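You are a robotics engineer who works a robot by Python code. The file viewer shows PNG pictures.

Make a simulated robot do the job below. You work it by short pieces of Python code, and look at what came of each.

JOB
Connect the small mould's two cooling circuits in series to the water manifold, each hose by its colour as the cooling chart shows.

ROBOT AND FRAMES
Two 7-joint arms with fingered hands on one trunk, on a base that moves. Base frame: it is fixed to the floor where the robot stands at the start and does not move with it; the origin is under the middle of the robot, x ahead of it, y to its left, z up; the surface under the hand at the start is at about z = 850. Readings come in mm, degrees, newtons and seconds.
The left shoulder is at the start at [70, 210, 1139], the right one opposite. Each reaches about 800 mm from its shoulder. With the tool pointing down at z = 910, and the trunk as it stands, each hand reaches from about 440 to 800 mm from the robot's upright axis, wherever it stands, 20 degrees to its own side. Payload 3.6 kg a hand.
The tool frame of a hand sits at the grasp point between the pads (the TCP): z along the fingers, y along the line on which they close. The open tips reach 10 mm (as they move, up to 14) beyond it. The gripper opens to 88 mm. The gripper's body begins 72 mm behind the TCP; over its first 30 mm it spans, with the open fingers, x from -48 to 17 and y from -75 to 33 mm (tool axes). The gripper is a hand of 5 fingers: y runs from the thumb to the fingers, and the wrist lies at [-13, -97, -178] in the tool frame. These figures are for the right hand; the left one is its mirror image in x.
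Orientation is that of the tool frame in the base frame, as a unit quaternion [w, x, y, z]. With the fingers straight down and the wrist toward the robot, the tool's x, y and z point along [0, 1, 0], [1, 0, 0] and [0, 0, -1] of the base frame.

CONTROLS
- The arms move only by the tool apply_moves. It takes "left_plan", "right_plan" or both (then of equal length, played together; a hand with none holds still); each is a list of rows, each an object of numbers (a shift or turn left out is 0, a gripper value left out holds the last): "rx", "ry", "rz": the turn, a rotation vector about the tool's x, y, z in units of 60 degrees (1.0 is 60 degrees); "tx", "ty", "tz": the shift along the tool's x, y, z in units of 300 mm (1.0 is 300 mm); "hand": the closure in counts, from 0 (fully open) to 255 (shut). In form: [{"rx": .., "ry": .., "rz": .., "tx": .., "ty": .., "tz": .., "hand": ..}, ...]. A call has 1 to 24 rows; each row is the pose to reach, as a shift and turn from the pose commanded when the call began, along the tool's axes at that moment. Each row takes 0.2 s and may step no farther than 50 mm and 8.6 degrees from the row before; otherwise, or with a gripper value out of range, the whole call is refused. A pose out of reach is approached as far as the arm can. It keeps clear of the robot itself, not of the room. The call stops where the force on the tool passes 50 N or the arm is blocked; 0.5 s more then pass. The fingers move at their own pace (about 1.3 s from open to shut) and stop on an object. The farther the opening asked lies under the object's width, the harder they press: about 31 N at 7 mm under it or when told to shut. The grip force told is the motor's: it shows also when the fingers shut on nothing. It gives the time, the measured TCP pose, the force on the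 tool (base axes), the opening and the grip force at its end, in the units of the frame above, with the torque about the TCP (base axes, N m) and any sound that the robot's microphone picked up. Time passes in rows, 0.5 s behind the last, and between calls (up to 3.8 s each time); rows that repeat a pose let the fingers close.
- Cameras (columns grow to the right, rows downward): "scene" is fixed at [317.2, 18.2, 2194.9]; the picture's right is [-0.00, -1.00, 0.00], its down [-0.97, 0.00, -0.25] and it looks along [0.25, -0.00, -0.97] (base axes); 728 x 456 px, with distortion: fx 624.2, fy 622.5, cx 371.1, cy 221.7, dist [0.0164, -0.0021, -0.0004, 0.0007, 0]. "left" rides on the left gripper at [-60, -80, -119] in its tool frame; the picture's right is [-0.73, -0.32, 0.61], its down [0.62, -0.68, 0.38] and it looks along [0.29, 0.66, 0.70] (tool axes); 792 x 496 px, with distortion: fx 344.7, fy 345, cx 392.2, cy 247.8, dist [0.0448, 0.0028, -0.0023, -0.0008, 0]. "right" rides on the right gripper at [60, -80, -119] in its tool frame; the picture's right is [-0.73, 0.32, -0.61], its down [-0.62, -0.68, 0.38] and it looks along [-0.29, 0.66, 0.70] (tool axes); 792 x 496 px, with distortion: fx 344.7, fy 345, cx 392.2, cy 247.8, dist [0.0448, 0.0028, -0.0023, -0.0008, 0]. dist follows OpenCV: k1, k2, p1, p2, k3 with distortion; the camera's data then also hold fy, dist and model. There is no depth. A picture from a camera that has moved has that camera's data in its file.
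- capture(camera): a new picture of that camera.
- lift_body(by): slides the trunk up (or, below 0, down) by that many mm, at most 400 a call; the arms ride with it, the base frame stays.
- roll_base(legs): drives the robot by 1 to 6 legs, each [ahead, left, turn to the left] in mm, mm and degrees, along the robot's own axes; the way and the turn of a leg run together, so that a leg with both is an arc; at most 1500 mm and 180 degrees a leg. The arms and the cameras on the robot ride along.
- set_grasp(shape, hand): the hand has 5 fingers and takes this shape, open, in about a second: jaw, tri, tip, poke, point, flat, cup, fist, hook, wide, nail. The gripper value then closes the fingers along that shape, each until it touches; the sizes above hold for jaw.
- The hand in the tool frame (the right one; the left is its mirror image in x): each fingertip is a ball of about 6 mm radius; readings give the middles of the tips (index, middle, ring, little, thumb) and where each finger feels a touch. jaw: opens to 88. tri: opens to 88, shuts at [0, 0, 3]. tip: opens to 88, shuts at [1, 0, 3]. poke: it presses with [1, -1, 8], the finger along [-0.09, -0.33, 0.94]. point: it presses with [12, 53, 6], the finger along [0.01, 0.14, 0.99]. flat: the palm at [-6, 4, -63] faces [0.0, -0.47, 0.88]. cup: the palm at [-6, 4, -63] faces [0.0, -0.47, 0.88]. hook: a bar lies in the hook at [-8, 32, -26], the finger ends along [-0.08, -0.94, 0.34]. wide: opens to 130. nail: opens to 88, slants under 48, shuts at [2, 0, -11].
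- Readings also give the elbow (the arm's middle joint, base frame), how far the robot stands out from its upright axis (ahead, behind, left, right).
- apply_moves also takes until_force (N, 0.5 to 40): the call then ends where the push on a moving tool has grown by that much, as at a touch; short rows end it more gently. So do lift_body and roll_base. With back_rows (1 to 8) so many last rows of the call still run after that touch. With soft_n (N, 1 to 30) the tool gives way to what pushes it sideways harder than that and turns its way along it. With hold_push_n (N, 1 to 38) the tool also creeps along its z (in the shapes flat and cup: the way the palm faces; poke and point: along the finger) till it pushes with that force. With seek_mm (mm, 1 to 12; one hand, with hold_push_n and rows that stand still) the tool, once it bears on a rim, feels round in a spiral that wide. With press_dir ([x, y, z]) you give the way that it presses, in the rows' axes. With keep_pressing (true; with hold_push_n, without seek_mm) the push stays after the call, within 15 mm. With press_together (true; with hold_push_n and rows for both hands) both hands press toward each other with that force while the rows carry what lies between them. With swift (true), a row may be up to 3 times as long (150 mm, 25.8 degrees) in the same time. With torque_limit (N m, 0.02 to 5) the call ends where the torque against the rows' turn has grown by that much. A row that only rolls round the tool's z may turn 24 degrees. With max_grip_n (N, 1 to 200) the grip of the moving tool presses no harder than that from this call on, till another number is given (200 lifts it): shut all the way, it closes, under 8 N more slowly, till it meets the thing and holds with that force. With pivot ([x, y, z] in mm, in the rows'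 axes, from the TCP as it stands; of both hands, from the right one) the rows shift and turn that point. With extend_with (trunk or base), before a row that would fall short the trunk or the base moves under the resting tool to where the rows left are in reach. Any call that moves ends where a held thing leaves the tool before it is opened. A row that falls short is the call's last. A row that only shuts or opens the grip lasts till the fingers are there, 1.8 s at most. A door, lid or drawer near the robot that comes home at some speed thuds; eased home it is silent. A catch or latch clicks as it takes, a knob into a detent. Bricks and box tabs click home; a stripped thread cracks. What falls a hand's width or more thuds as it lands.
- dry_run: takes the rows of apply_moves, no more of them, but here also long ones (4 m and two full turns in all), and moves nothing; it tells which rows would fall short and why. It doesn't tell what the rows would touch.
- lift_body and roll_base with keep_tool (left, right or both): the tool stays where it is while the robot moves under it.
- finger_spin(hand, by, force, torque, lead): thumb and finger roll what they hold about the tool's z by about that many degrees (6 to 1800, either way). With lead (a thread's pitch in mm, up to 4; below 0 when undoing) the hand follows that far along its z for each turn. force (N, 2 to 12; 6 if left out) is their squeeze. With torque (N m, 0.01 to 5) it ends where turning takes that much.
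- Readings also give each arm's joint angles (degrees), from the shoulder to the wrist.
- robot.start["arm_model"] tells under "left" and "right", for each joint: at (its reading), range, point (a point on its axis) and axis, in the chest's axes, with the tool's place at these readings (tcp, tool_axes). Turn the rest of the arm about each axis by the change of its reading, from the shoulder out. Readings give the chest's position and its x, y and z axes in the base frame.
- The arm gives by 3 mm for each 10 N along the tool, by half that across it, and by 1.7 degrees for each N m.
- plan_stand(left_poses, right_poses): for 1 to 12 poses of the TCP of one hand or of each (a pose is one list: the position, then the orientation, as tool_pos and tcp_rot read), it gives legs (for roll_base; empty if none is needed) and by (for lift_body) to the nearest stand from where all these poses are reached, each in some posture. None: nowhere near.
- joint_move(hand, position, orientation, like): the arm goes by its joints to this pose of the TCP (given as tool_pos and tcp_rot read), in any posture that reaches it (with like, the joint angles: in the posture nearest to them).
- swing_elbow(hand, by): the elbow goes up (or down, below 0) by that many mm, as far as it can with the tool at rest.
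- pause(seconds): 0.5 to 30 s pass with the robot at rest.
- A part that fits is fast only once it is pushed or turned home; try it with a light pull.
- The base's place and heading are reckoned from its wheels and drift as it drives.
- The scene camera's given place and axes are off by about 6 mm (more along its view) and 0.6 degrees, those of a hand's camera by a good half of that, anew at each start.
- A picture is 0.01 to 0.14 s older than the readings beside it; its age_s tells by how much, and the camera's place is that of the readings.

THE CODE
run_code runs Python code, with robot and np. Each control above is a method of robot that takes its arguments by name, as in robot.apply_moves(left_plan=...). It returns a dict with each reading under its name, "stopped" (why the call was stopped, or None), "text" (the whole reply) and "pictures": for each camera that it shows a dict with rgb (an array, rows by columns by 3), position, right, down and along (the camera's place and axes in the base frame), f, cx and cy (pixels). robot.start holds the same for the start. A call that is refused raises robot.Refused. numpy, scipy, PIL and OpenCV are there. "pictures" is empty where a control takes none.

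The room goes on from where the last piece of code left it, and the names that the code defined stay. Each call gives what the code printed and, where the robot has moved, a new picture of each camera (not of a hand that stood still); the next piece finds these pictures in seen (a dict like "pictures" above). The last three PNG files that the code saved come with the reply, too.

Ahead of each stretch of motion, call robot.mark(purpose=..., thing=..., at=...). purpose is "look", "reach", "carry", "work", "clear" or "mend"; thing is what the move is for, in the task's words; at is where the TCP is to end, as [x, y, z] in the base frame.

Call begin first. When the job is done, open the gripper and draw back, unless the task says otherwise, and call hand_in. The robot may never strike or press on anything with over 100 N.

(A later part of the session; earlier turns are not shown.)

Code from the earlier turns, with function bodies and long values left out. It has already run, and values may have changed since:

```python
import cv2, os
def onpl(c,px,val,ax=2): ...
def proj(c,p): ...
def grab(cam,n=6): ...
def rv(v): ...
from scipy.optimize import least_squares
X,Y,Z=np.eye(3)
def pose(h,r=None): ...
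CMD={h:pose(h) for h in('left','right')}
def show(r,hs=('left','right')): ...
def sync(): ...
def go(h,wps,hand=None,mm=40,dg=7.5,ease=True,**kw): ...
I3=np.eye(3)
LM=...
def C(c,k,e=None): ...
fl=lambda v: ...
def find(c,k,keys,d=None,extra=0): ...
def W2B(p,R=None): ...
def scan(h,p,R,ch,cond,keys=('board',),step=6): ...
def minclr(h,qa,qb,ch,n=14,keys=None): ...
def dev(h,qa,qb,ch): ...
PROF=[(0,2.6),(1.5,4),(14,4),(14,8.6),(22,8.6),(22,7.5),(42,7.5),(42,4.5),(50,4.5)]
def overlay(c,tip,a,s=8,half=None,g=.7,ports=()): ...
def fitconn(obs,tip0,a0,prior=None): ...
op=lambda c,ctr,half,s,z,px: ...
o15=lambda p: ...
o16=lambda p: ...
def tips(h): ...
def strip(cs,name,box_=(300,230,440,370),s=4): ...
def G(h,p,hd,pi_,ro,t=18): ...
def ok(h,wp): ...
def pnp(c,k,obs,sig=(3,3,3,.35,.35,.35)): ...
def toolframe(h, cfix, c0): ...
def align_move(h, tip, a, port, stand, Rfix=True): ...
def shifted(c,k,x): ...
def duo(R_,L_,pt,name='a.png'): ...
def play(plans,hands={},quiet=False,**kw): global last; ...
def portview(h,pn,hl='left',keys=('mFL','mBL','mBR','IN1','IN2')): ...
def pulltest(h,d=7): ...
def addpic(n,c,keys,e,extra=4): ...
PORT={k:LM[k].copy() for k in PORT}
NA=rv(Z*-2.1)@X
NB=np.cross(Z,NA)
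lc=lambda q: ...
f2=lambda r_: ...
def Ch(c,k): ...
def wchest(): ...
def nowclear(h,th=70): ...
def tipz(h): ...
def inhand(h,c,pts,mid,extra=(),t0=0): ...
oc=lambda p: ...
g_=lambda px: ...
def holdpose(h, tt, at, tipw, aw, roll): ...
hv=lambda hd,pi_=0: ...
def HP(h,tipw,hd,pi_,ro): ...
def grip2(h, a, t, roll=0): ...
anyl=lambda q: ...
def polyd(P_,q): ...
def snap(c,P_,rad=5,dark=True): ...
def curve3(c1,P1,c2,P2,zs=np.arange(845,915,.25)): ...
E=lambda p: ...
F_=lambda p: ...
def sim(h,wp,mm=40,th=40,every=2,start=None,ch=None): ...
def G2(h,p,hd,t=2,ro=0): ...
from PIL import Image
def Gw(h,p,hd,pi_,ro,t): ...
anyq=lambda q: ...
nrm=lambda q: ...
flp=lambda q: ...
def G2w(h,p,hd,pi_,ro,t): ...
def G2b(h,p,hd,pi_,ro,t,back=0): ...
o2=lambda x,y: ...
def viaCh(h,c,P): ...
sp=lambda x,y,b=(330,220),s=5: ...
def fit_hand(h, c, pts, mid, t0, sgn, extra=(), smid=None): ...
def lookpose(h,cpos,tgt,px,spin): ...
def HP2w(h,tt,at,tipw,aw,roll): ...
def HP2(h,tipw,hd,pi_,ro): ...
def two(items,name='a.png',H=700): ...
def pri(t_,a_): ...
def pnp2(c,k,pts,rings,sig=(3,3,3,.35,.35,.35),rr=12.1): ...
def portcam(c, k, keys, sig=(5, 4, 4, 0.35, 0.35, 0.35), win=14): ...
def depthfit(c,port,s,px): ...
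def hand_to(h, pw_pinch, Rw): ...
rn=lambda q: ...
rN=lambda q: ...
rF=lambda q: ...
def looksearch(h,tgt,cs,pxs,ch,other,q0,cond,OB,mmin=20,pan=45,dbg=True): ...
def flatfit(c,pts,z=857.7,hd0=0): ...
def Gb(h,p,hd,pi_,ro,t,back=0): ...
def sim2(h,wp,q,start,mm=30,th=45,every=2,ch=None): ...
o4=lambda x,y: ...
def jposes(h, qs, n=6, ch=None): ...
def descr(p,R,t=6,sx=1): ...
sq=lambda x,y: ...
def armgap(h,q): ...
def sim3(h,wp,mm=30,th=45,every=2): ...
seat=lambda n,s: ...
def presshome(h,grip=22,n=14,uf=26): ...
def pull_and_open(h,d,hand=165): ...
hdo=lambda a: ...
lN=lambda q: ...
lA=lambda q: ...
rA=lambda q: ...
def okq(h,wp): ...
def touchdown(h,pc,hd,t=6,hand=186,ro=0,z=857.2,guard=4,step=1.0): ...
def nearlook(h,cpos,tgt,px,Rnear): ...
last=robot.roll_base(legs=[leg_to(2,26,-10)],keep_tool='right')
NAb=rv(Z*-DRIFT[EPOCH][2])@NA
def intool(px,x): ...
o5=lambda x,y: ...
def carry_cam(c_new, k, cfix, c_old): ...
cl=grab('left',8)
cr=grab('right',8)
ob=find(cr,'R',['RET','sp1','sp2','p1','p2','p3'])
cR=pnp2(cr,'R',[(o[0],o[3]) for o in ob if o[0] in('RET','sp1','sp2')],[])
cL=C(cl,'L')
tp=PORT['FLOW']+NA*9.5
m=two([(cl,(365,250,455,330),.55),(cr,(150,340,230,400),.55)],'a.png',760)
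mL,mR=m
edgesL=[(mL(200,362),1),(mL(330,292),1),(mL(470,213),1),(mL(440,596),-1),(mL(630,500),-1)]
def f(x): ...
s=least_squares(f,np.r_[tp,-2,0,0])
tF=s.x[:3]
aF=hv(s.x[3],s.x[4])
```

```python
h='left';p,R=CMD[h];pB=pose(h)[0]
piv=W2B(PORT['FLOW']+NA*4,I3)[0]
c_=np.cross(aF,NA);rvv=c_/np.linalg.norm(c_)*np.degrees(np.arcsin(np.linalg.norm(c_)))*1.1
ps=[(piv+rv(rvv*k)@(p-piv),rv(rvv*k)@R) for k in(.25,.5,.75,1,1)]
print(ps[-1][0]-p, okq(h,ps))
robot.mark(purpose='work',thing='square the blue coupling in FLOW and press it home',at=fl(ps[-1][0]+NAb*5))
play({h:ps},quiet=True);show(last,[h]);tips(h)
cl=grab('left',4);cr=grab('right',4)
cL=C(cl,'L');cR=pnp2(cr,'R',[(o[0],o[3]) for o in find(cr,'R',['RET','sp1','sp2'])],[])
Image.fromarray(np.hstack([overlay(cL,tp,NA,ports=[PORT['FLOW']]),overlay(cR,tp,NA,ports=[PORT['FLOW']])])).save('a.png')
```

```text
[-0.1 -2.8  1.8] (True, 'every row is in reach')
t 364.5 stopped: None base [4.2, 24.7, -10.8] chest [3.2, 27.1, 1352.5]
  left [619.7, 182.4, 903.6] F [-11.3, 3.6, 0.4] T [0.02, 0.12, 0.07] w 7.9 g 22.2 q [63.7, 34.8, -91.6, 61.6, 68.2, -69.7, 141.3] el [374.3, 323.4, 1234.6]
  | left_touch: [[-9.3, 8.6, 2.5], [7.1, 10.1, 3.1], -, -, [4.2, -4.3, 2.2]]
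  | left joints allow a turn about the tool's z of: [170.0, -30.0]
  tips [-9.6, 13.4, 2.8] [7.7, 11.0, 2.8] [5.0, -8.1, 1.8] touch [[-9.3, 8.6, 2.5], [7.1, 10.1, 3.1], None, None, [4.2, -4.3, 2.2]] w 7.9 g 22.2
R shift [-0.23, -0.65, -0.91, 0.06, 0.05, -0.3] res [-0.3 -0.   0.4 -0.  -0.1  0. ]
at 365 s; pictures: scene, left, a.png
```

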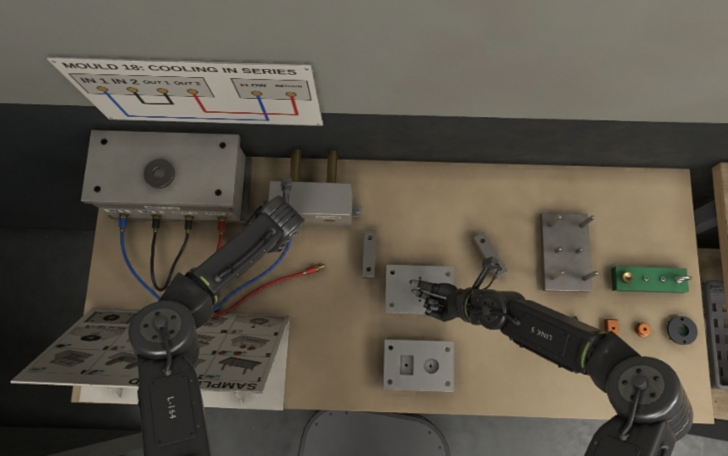

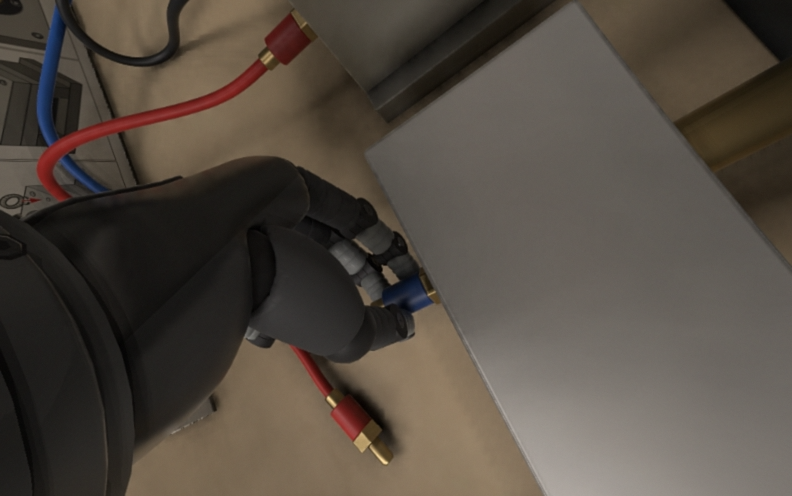

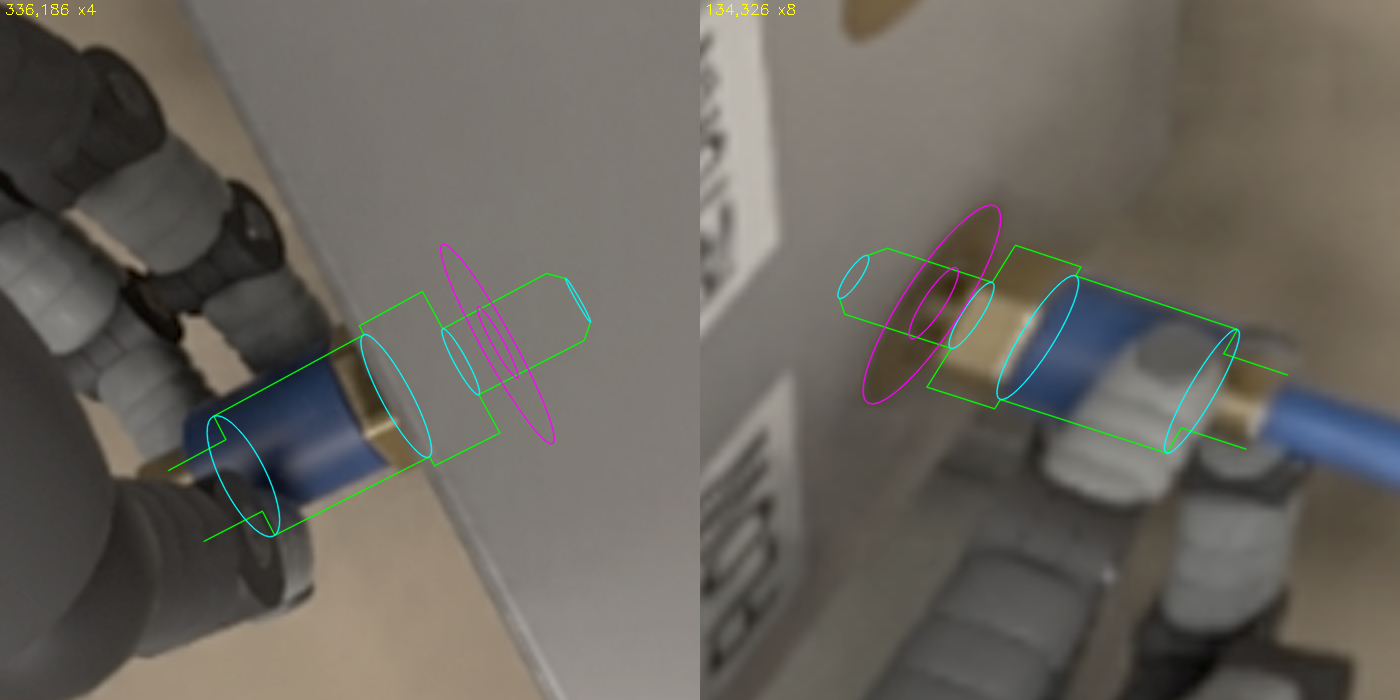

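```python
h='left';p,R=CMD[h];pB=pose(h)[0]
play({h:[(p+NAb*1.5*k,R) for k in range(1,13)]},quiet=True,until_force=24);show(last,[h]);tips(h);print('advanced',(pose(h)[0]-pB)@NAb)
cl=grab('left',4);cr=grab('right',4)
cL=C(cl,'L');cR=pnp2(cr,'R',[(o[0],o[3]) for o in find(cr,'R',['RET','sp1','sp2'])],[])
tp2=PORT['FLOW']+NA*13.6
Image.fromarray(np.hstack([overlay(cL,tp2,NA,ports=[PORT['FLOW']]),overlay(cR,tp2,NA,ports=[PORT['FLOW']])])).save('a.png')
```

```text
t 367.6 stopped: stopped in row 12 (left hand): the force on the tool changed by as much as was asked; the commanded pose now lies on the row's line, as far along as the tool got base [4.6, 24.6, -10.9] chest [2.6, 26.8, 1352.4]
  left [625.6, 181.8, 902.7] F [-18.6, 1.6, 5.5] T [0.05, 0.19, 0.17] w 7.9 g 22.1 q [63.5, 32.3, -90.5, 56.5, 69.4, -70.7, 138.3] el [378.6, 310.9, 1231.1]
  | left_touch: [[-8.3, 9.0, 3.3], [7.3, 10.1, 2.8], -, -, [5.6, -5.3, 1.5]]
  | left joints allow a turn about the tool's z of: [160.0, -30.0]
  | heard: snap
  | stopped in row 12 (left hand): the force on the tool changed by as much as was asked; the commanded pose now lies on the row's line, as far along as the tool got
  tips [-9.6, 12.2, 3.1] [8.2, 11.4, 3.2] [5.0, -8.1, 1.8] touch [[-8.3, 9.0, 3.3], [7.3, 10.1, 2.8], None, None, [5.6, -5.3, 1.5]] w 7.9 g 22.1
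advanced 5.921309282137106
R shift [-0.84, -0.89, 0.4, 0.09, -0.01, -0.3] res [-0.3 -0.1  0.3  0.2  0.1 -0.1]
at 368 s; pictures: scene, left, a.png
```

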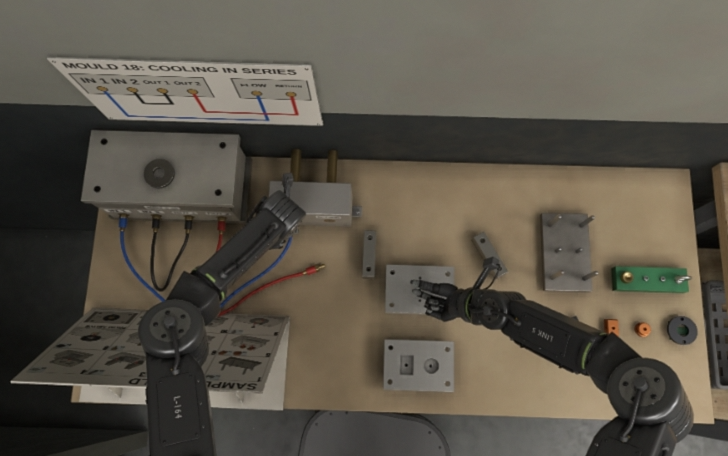

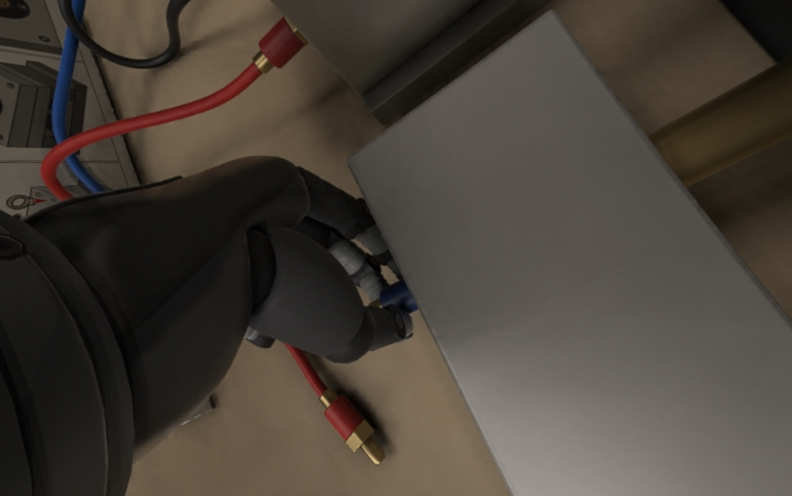

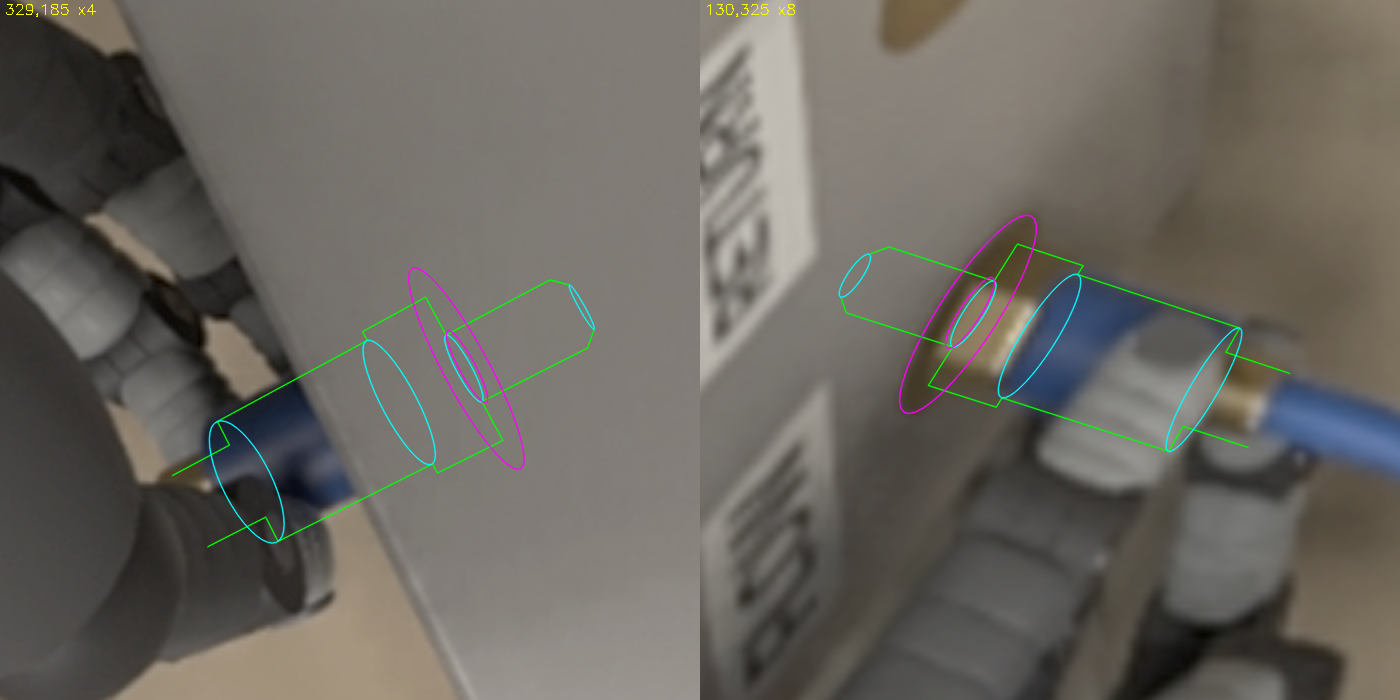

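```python
c=pull_and_open('left',12)
cR=pnp2(c,'R',[(o[0],o[3]) for o in find(c,'R',['RET','sp1','sp2'])],[])
Image.fromarray(overlay(cR,tp2,NA,ports=[PORT['FLOW']])).save('a.png');show(last,['left'])
```

```text
pull [6.72, -0.49, 1.35] [622.2 180.9 901.9] None
  tips [-9.0, 13.5, 3.4] [6.7, 10.8, 2.7] [2.3, -8.0, 1.8] touch [[-8.4, 9.2, 3.3], [7.6, 7.6, 2.1], None, None, [1.8, -5.0, 1.7]] w 7.8 g 21.8
  tips [-8.5, 21.9, 3.2] [7.1, 21.9, 3.6] [0.1, -22.9, 3.4] touch None w 31.7 g 0.1
R shift [-0.48, -0.56, 0.26, 0.13, -0.0, -0.25] res [-0.3 -0.   0.3  0.  -0.1 -0. ]
t 370.2 stopped: None base [4.2, 24.6, -10.8] chest [6.1, 26.3, 1352.4]
  left [625.9, 178.8, 901.4] F [-0.9, -0.1, -0.9] T [0.02, 0.01, -0.01] w 31.7 g 0.1 q [63.2, 33.0, -90.3, 58.4, 68.3, -70.4, 139.6] el [374.5, 315.6, 1227.0]
  | left joints allow a turn about the tool's z of: [160.0, -30.0]
at 370 s; pictures: scene, left, a.png
```

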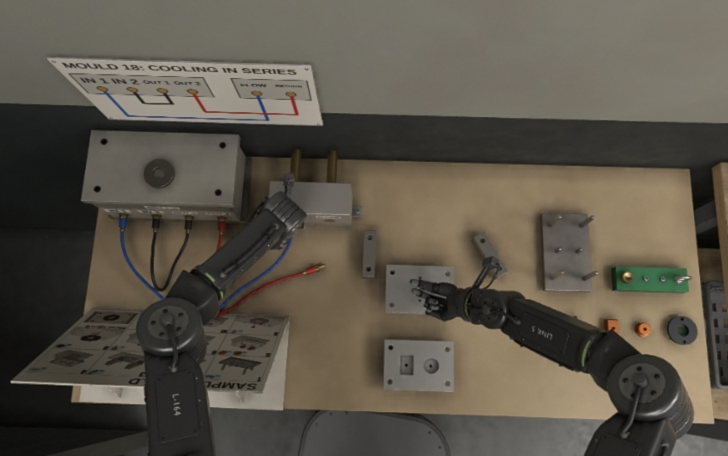

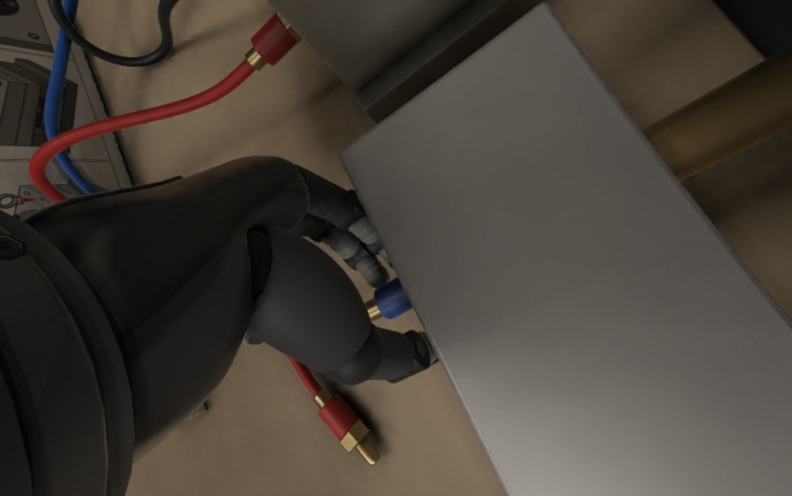

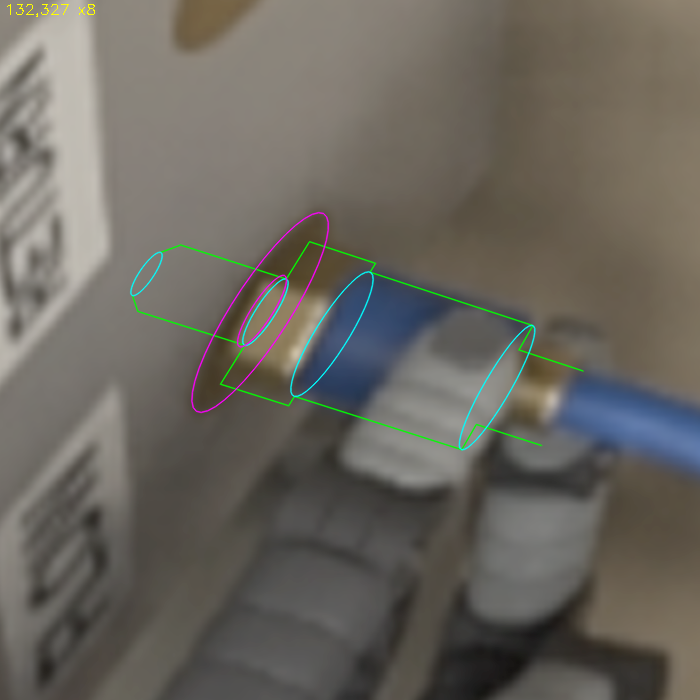

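```python
sync();print(CMD['left'][0])
cl=grab('left',8);cr=grab('right',8)
cR=pnp2(cr,'R',[(o[0],o[3]) for o in find(cr,'R',['RET','sp1','sp2'])],[])
m=two([(cl,(295,375,405,480),.7),(cr,(260,310,320,370),.7)],'a.png',760)
Image.fromarray(cv2.resize(cr['rgb'][230:,:460],None,fx=3,fy=3,interpolation=cv2.INTER_CUBIC)).save('r.png')
```

```text
[625.9 178.8 901.4]
R shift [-0.15, -0.23, -0.71, 0.1, 0.0, -0.29] res [-0.3 -0.   0.4  0.1 -0.2 -0.1]
at 370 s; pictures: a.png, r.png
```

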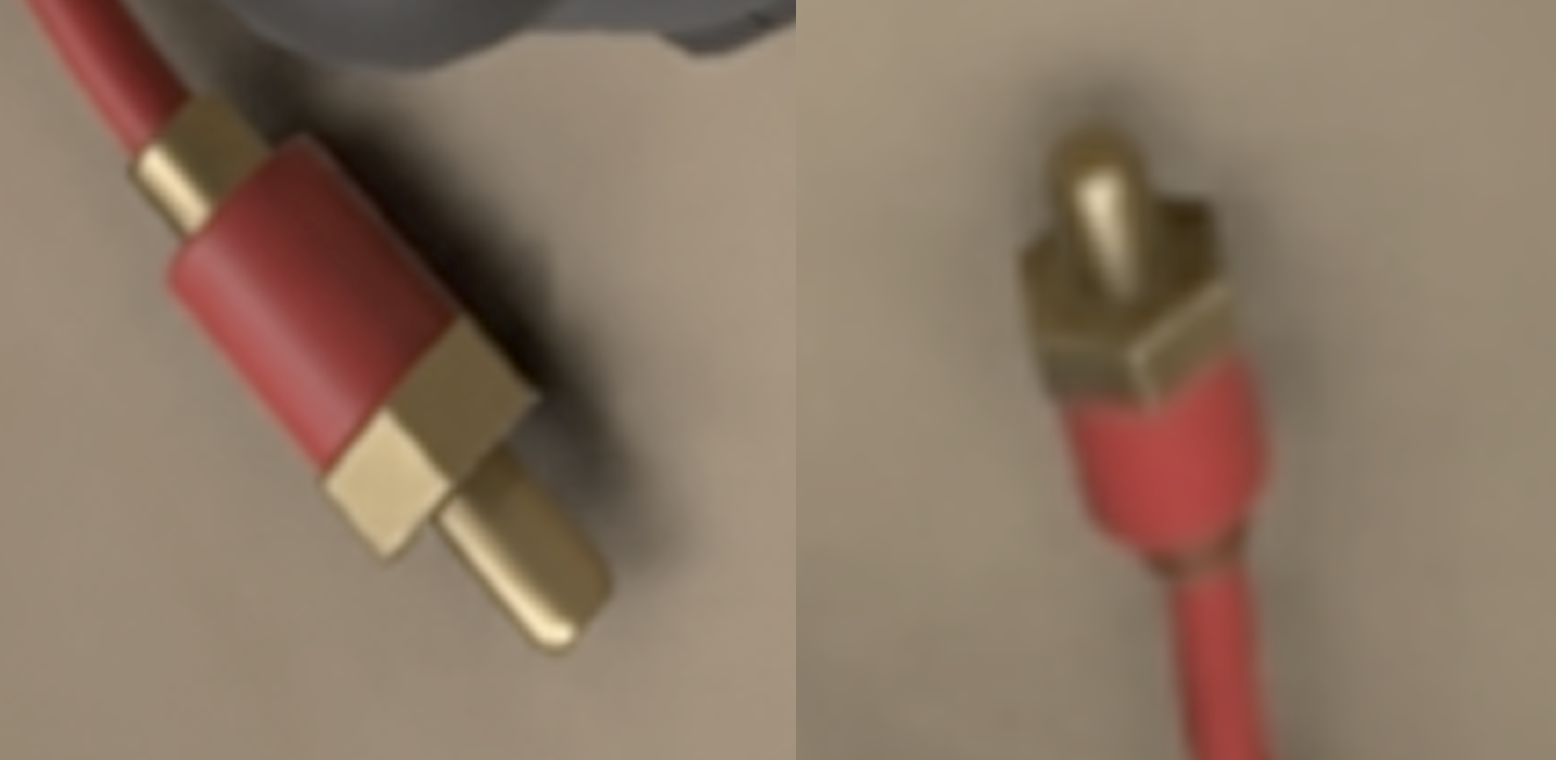

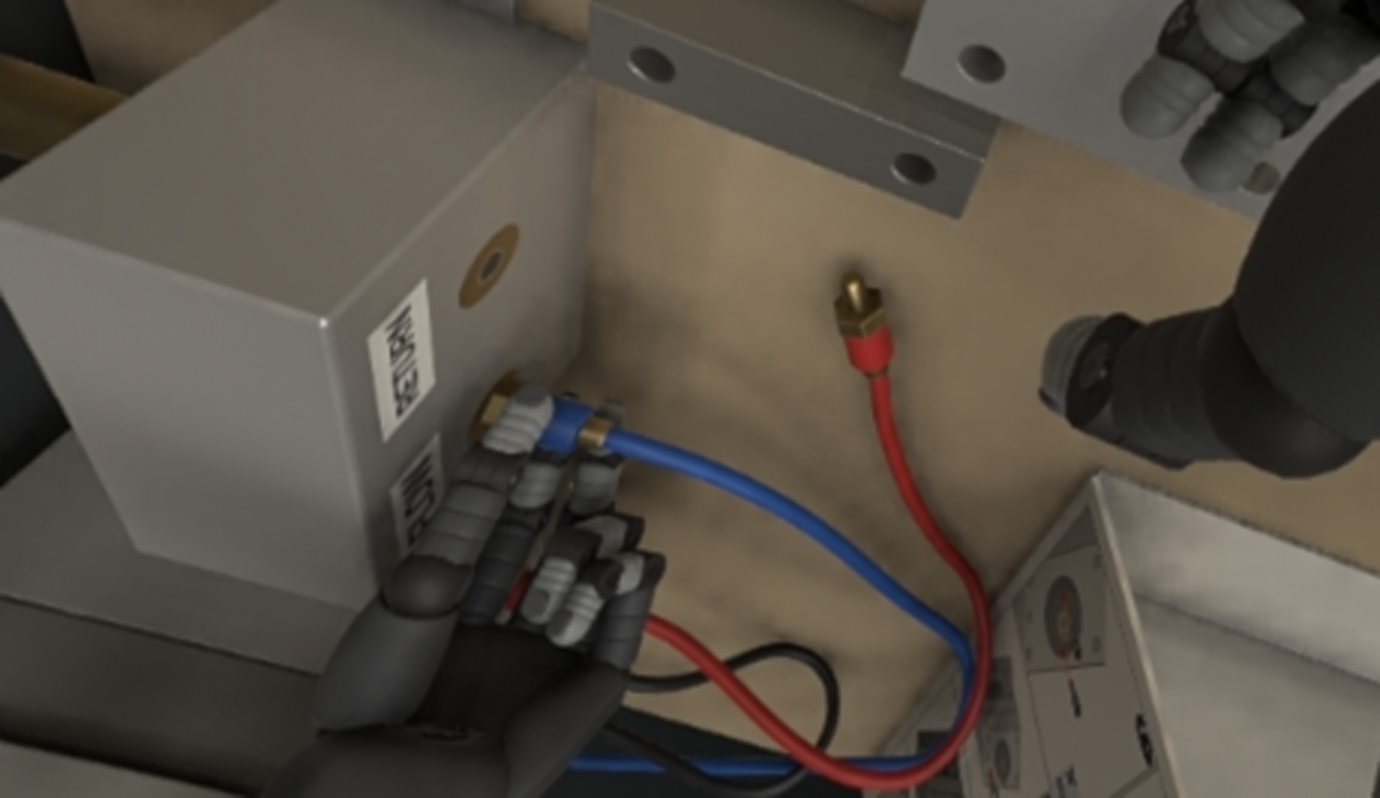

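```python
mL,mR=m
tR,aR=flatfit(Ch(cl,'L'),[(0,mL(583,630)),(14,mL(465,478)),(22,mL(392,401)),(42,mL(236,205)),(50,mL(167,132))],hd0=-70)
print(onpl(cR,mR(1120,275),857.7),tR-aR*14)
h='left';hd=hdo(aR);pc=tR-aR*31
p,R=CMD[h]
up=(p+Z*38-NAb*14,R)
g=Gb(h,[pc[0],pc[1],857.2],hd,0,0,6)
mid=W2B(*Gw(h,[575,165,945],-32,0,14,6))
hov=(g[0]+Z*45,g[1])
wp=[up,mid,hov];print(okq(h,wp+[g]));sim3(h,wp+[g],mm=25)
```

```text
tip [555.4 117.2 857.6] heading -70.4 pitch -0.3 res [ 0.5 -0.4 -1.1  0.9  0.8 -0.6 -1.3  0.2  1.1 -0.1  0.  -0.2]
[550.1 129.1 857.7] [550.7 130.4 857.7]
(True, 'every row is in reach')
[622. 179. 912.] [ 64.  34. -90.  61.  68. -72. 141.] 0 {'mani': (17, 'hand')} (261, 'wrist', 'hand')
[607. 177. 941.] [ 67.  39. -91.  73.  66. -75. 142.] 0 {'mani': (40, 'hand')} (261, 'wrist', 'hand')
[594. 170. 944.] [ 68.  40. -95.  79.  60. -76. 137.] 0 {} (241, 'wrist', 'hand')
[582. 163. 947.] [ 70.  41. -99.  86.  54. -76. 132.] 0 {} (225, 'wrist', 'hand')
[571. 156. 939.] [  70.   42. -103.   91.   46.  -73.  128.] 0 {} (193, 'cam', 'hand')
[560. 150. 924.] [  69.   42. -107.   95.   36.  -69.  124.] 0 {} (165, 'cam', 'hand')
[550. 143. 910.] [  68.   43. -111.   97.   25.  -65.  121.] 0 {} (149, 'cam', 'hand')
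[546. 141. 872.] [  64.   40. -113.   92.   19.  -60.  122.] 0 {'board': (43, 'fore')} (145, 'cam', 'hand')
at 370 s; pictures: scene
```

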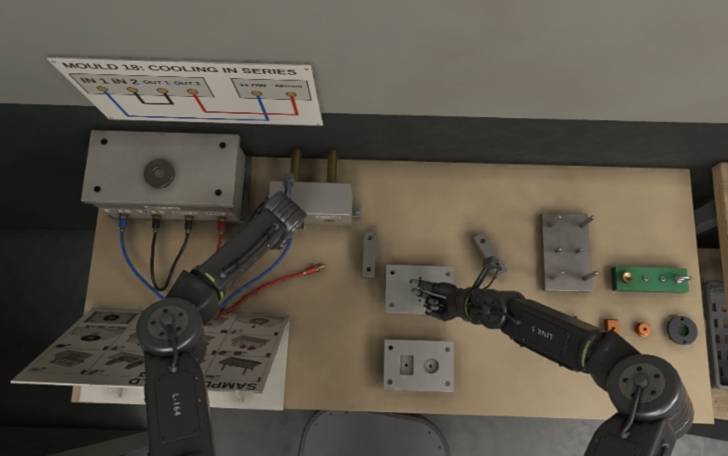

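```python
up0=(p-R[:,2]*17-NAb*4,R);up=(p-R[:,2]*17+Z*26-NAb*16,R)
wp=[up0,up,mid,hov];o=okq(h,wp);print(o)
if o[0]:
    robot.mark(purpose='reach',thing='free coupling of the red hose',at=fl(g[0]))
    go(h,wp,hand=165,mm=22,quiet=True);show(last,[h]);print(nowclear())
    cl=grab('left',8);cr=grab('right',4)
    px=proj(Ch(cl,'L'),tR-aR*25);print(px)
    m=two([(cl,(px[0]-60,px[1]-55,px[0]+60,px[1]+55),.7),(cr,(130,280,370,490),.7)],'a.png',760)
```

```text
(True, 'every row is in reach')
t 373.8 stopped: None base [4.2, 24.6, -10.8] chest [7.5, 27.2, 1353.4]
  left [547.5, 140.5, 903.9] F [0.0, 0.4, 0.0] T [0.0, -0.04, 0.0] w 30.9 g 0.1 q [71.4, 41.4, -117.7, 97.8, 23.0, -62.0, 123.4] el [373.3, 357.9, 1261.1]
  | left joints allow a turn about the tool's z of: [180.0, -120.0]
Traceback (most recent call last):
  File "code229", line 5, in <module>
    go(h,wp,hand=165,mm=22,quiet=True);show(last,[h]);print(nowclear())
                                                            ~~~~~~~~^^
TypeError: nowclear() missing 1 required positional argument: 'h'
at 374 s; pictures: scene, left
```

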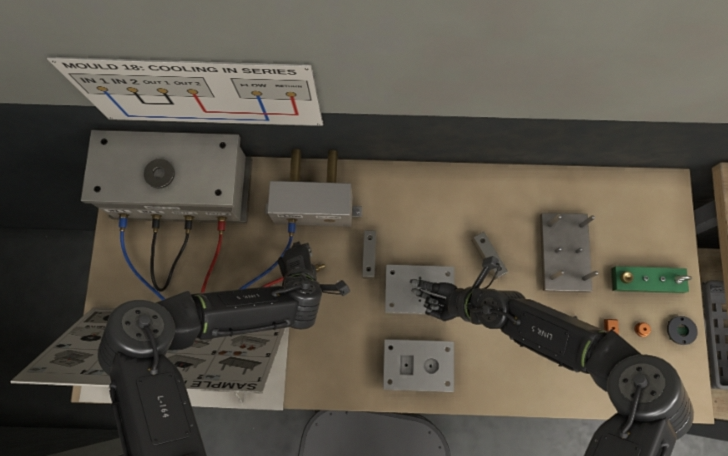

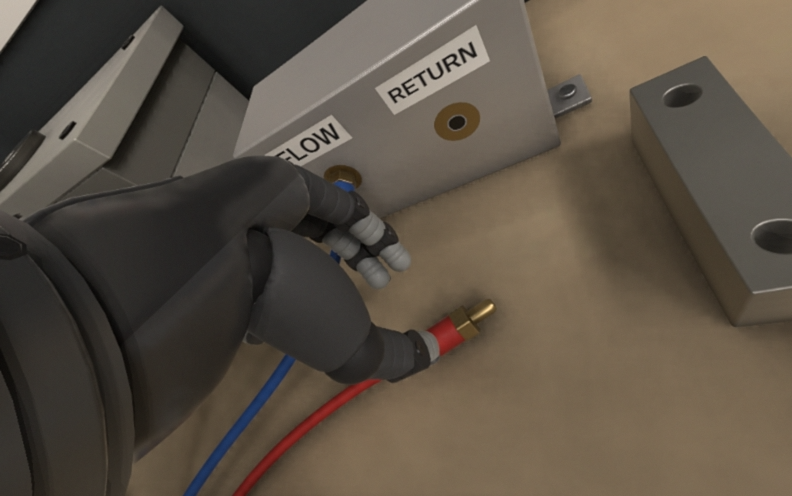

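```python
print(nowclear('left'))
cl=grab('left',8);cr=grab('right',4)
m=two([(cl,(410,280,510,370),.7),(cr,(130,280,370,490),.7)],'a.png',760)
```

```text
clearance {'mani': (63, 'hand'), 'table': (69, 'hand'), 'board': (68, 'wrist')}
None
at 374 s; pictures: a.png
```

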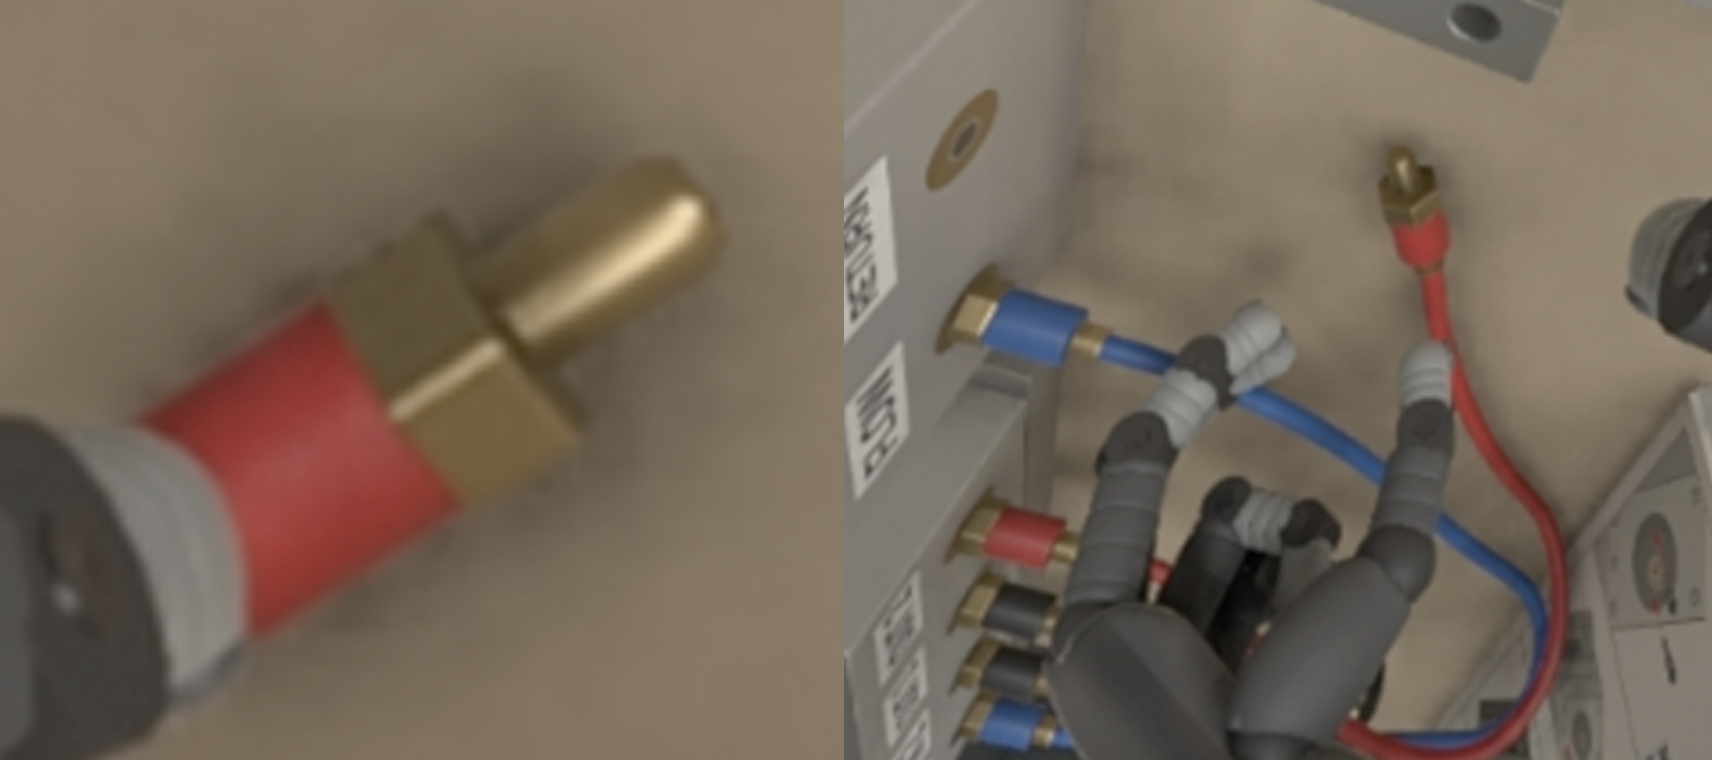

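```python
mL,mR=m
t2,a2=flatfit(Ch(cl,'L'),[(0,mL(700,197)),(14,mL(512,320)),(22,mL(393,398))],hd0=-70)
hd=(hdo(a2)+2*hdo(aR))/3;pc=(t2-a2*14)-hv(hd)*17;print(hd,pc,tR-aR*31)
if np.linalg.norm(pc-(tR-aR*31))<3.5:
    touchdown('left',pc,hd,hand=186,guard=5)
    cl=grab('left',4);cr=grab('right',4)
    m=two([(cl,(340,230,480,370),.7),(cr,(240,290,340,390),.7)],'a.png',760);print(nowclear('left'))
```

```text
tip [554.6 117.8 857.7] heading -69.5 pitch -0.6 res [-0.2  0.1 -1.6  1.1  1.9 -1.2  0.4 -0.3]
-70.1151670402184 [543.9 146.9 857.9] [545.  146.4 857.7]
  tip heights [862.7 861.6 861.7] F [0.7, -0.2, -0.1]
stopped in row 6 (left hand): the force on the tool changed by as much as was asked; the commanded pose now lies on the row's line, as far along as the tool got
  tip heights [858.2 857.1 857.2] F [1.0, 0.0, 1.0]
  tips [-6.9, 18.1, 2.7] [6.9, 18.7, 2.4] [0.1, -18.9, 3.0] touch [None, [11.3, 15.5, 10.1], None, None, None] w 24.5 g 0.2
cmd [546.8 142.6 860.2] is [546.8 142.6 860.2]
  clearance {'mani': (64, 'hand'), 'table': (26, 'hand'), 'board': (47, 'fore')}
None
at 377 s; pictures: scene, left, a.png
```

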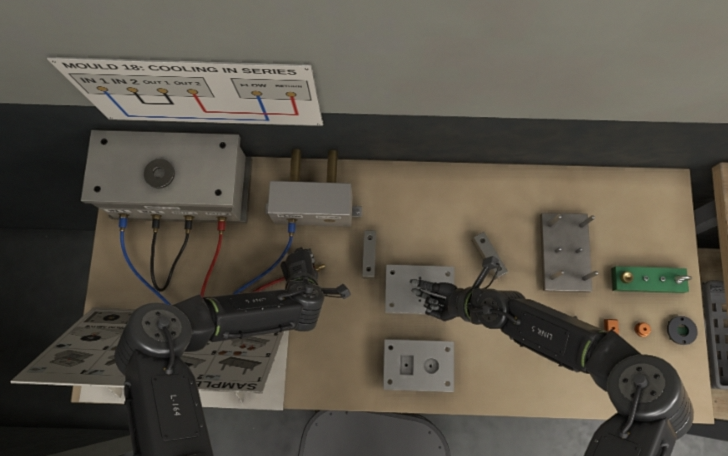

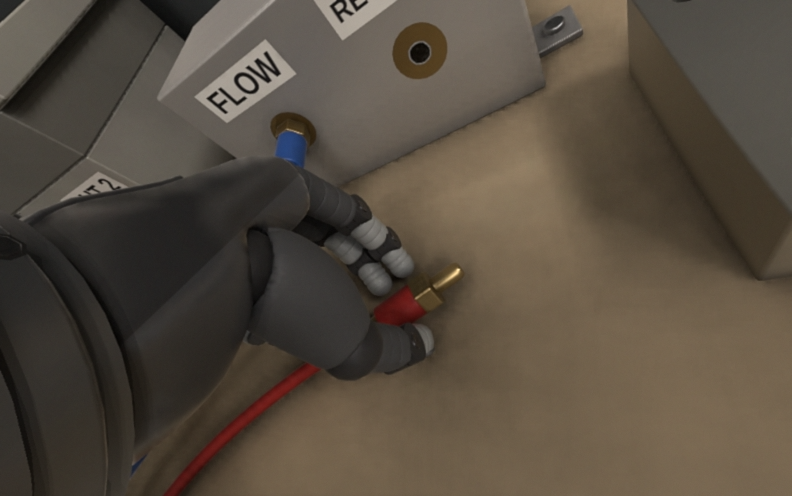

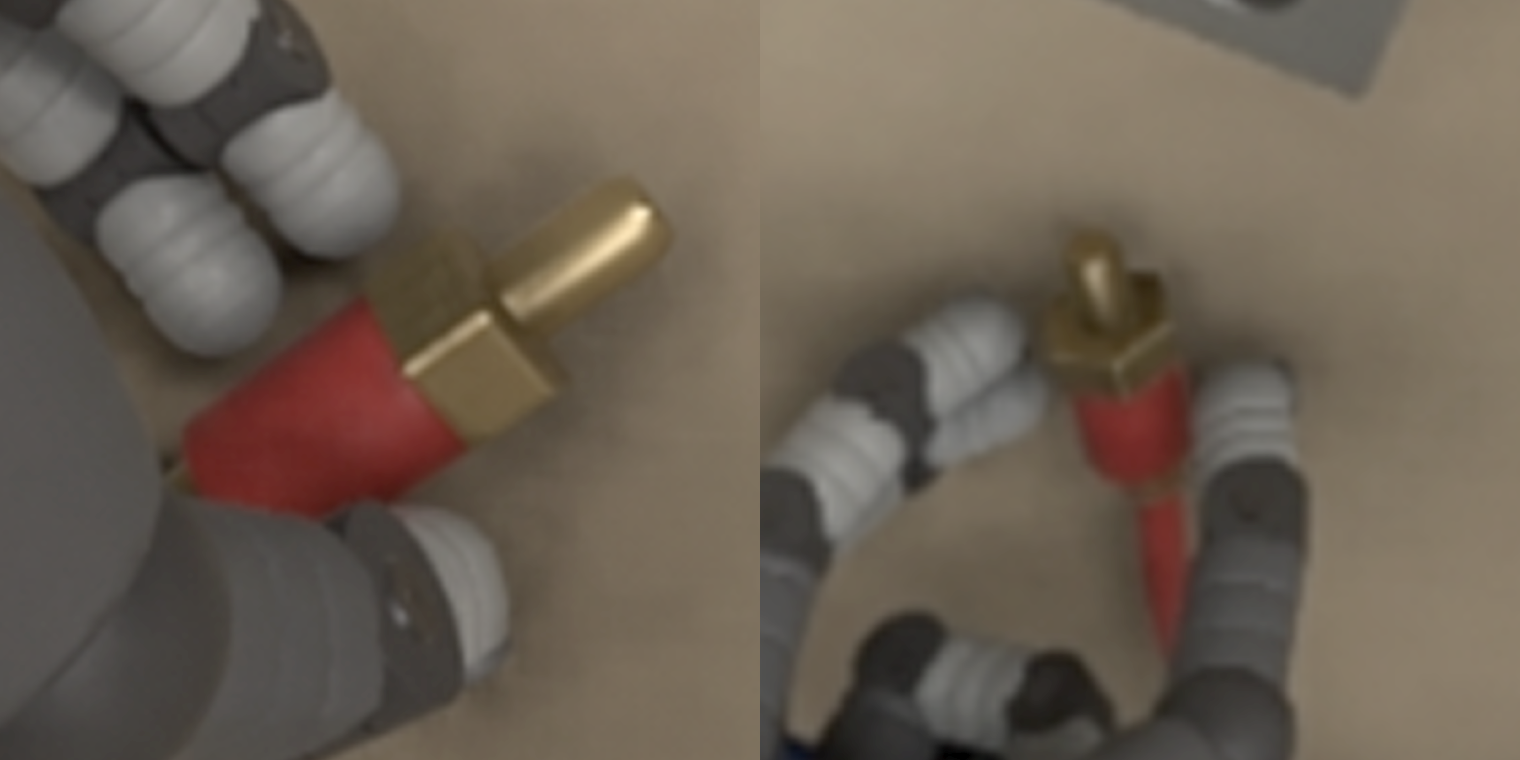

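```python
h='left';p,R=CMD[h];p2=p-R[:,1]*1.2+R[:,0]*1.0;p2[2]=p[2]
play({h:[(p2,R)]*3},{h:255},quiet=True,max_grip_n=12);tips(h);print(last['left_contact_force'])
robot.mark(purpose='carry',thing='red hose coupling to RETURN',at=fl(W2B(PORT['RET']-NA*70,I3)[0]))
if sum(t is not None for t in last['left_touch'])>=3:
    play({h:[(p2+Z*d,R) for d in(2,5,9,15)]},quiet=True);tips(h);show(last,[h])
cl=grab('left',6);cr=grab('right',4)
m=two([(cl,(340,230,480,370),.7),(cr,(240,290,340,390),.7)],'a.png',760)
```

```text
tips [-7.8, 12.5, 3.4] [8.0, 12.0, 3.1] [-0.2, -11.6, 2.6] touch [[-8.1, 8.0, 2.5], [7.9, 7.6, 2.6], None, None, [0.4, -7.7, 3.3]] w 13.4 g 12.1
[0.5, -0.4, 0.4]
  tips [-7.5, 11.7, 3.4] [7.6, 11.5, 3.2] [0.6, -13.4, 1.9] touch [[-7.3, 7.0, 2.4], [6.6, 6.6, 2.6], None, None, [-0.2, -8.5, 3.0]] w 12.1 g 11.9
t 379.4 stopped: None base [4.2, 24.6, -10.8] chest [6.5, 26.1, 1352.5]
  left [544.8, 142.9, 876.2] F [0.0, 0.4, -0.1] T [0.04, 0.01, -0.01] w 12.1 g 11.9 q [67.8, 39.4, -117.7, 93.4, 20.6, -60.1, 125.5] el [367.5, 349.3, 1241.8]
  | left_touch: [[-7.3, 7.0, 2.4], [6.6, 6.6, 2.6], -, -, [-0.2, -8.5, 3.0]]
  | left joints allow a turn about the tool's z of: [170.0, -120.0]
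at 379 s; pictures: scene, left, a.png
```

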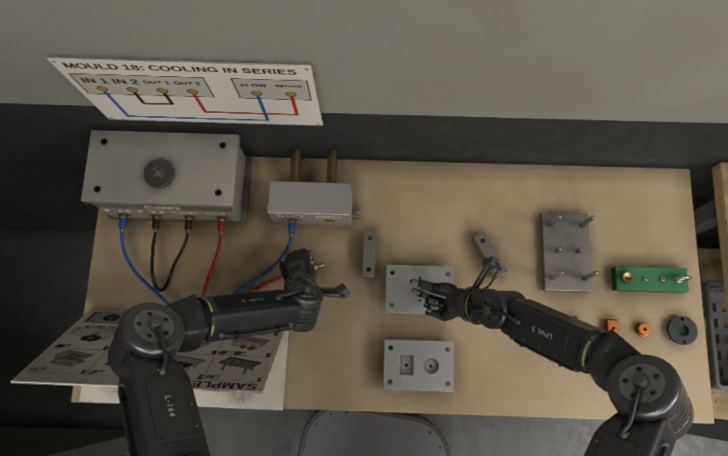

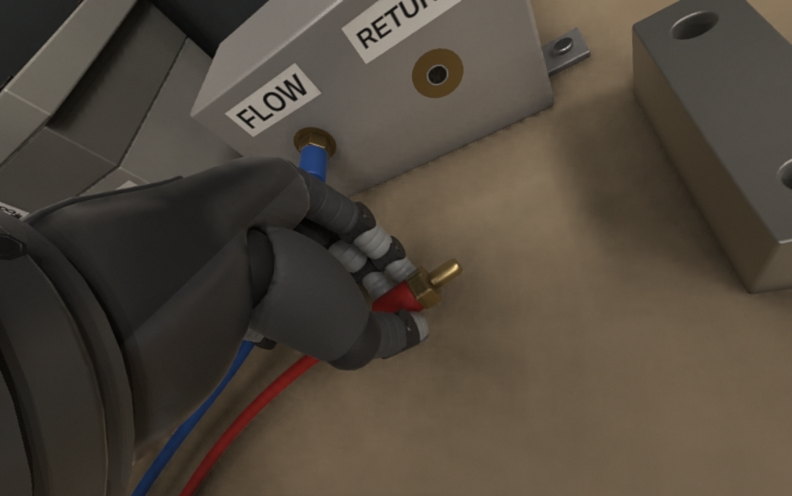

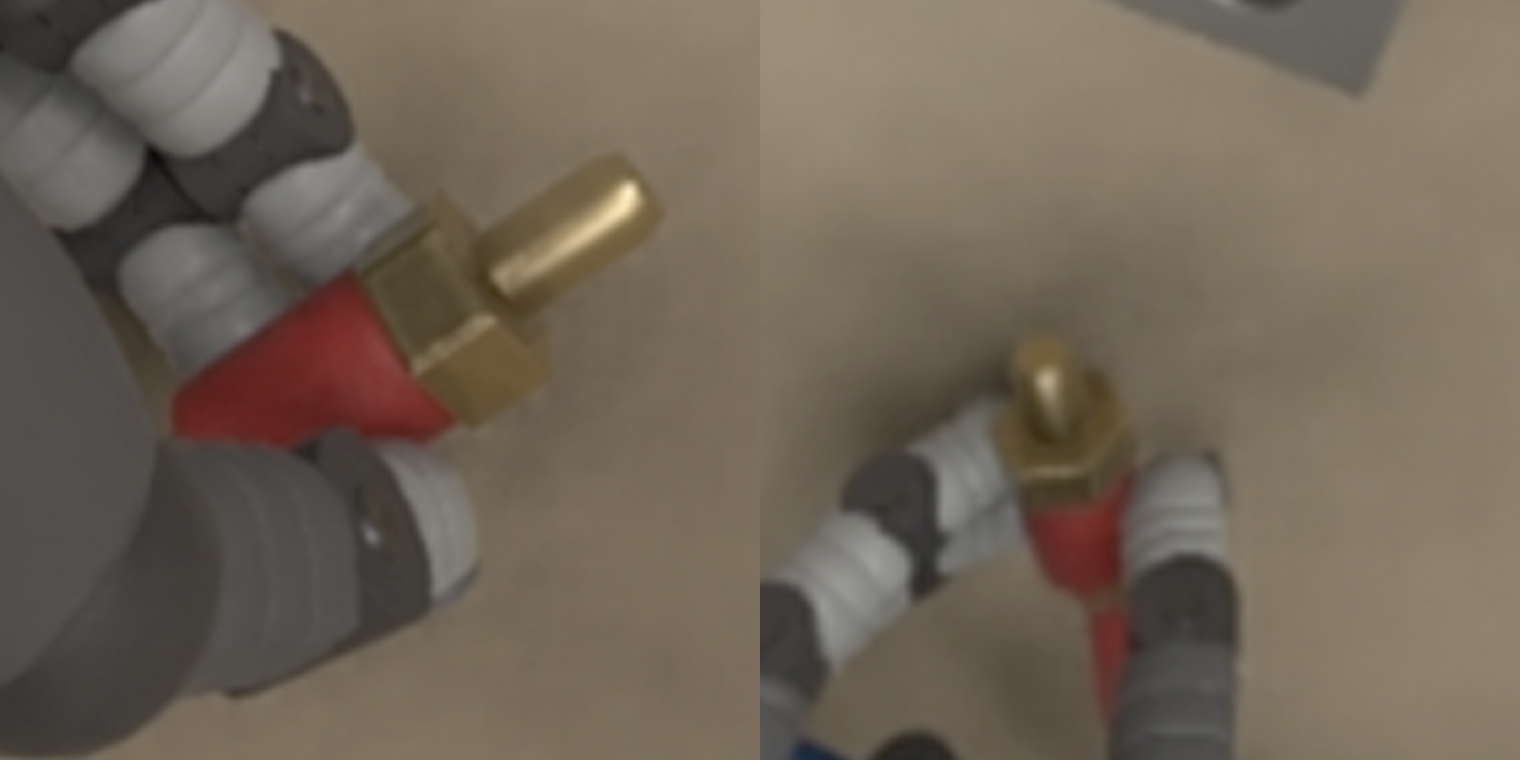

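```python
h='left'
at_=np.array([-np.cos(np.radians(5)),0,np.sin(np.radians(5))]);tt_=np.array([0,-.5,2.6])+at_*30
for ro in(15,22,28):
    hov=HP(h,PORT['RET']-NA*30,-2.1,0,ro);fin=HP(h,PORT['RET']+NA*22,-2.1,0,ro)
    mid=HP(h,[585,108,893],-38,0,ro*.45)
    print(ro,okq(h,[mid,hov,fin]));sim3(h,[mid,hov,fin],mm=20,every=3)
```

```text
15 (True, 'every row is in reach')
[547. 141. 878.] [  68.   38. -117.   92.   23.  -62.  126.] 0 {} (142, 'cam', 'hand')
[559. 126. 891.] [  67.   32. -109.   85.   39.  -72.  133.] 0 {} (134, 'cam', 'hand')
[572. 114. 898.] [  66.   27. -102.   75.   50.  -79.  142.] 0 {} (137, 'wrist', 'hand')
[587. 103. 901.] [  66.   22. -100.   64.   61.  -80.  152.] 0 {} (142, 'wrist', 'hand')
[636. 100. 901.] [ 66.  12. -98.  41.  64. -76. 138.] 0 {'mani': (-3, 'hand')} (163, 'wrist', 'hand')
22 (True, 'every row is in reach')
[547. 141. 877.] [  68.   38. -117.   92.   23.  -61.  126.] 0 {} (142, 'cam', 'hand')
[558. 128. 890.] [  68.   34. -110.   86.   40.  -69.  131.] 0 {} (138, 'cam', 'hand')
[570. 116. 897.] [  66.   30. -103.   78.   51.  -74.  138.] 0 {} (152, 'wrist', 'hand')
[582. 106. 900.] [ 65.  27. -97.  70.  59. -76. 148.] 0 {} (160, 'wrist', 'hand')
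[627. 101. 901.] [ 65.  20. -94.  51.  64. -74. 140.] 0 {'mani': (7, 'hand')} (179, 'wrist', 'hand')
28 (True, 'every row is in reach')
[547. 141. 877.] [  68.   38. -117.   92.   24.  -61.  126.] 0 {} (143, 'cam', 'hand')
[558. 128. 890.] [  68.   34. -110.   85.   41.  -68.  130.] 0 {} (143, 'cam', 'hand')
[570. 116. 897.] [  67.   32. -103.   78.   54.  -71.  136.] 0 {} (165, 'wrist', 'hand')
[581. 106. 900.] [ 64.  30. -96.  71.  62. -71. 146.] 0 {} (178, 'wrist', 'hand')
[627. 101. 901.] [ 65.  23. -93.  53.  68. -70. 138.] 0 {'mani': (7, 'hand')} (197, 'wrist', 'hand')
at 379 s; pictures: scene
```

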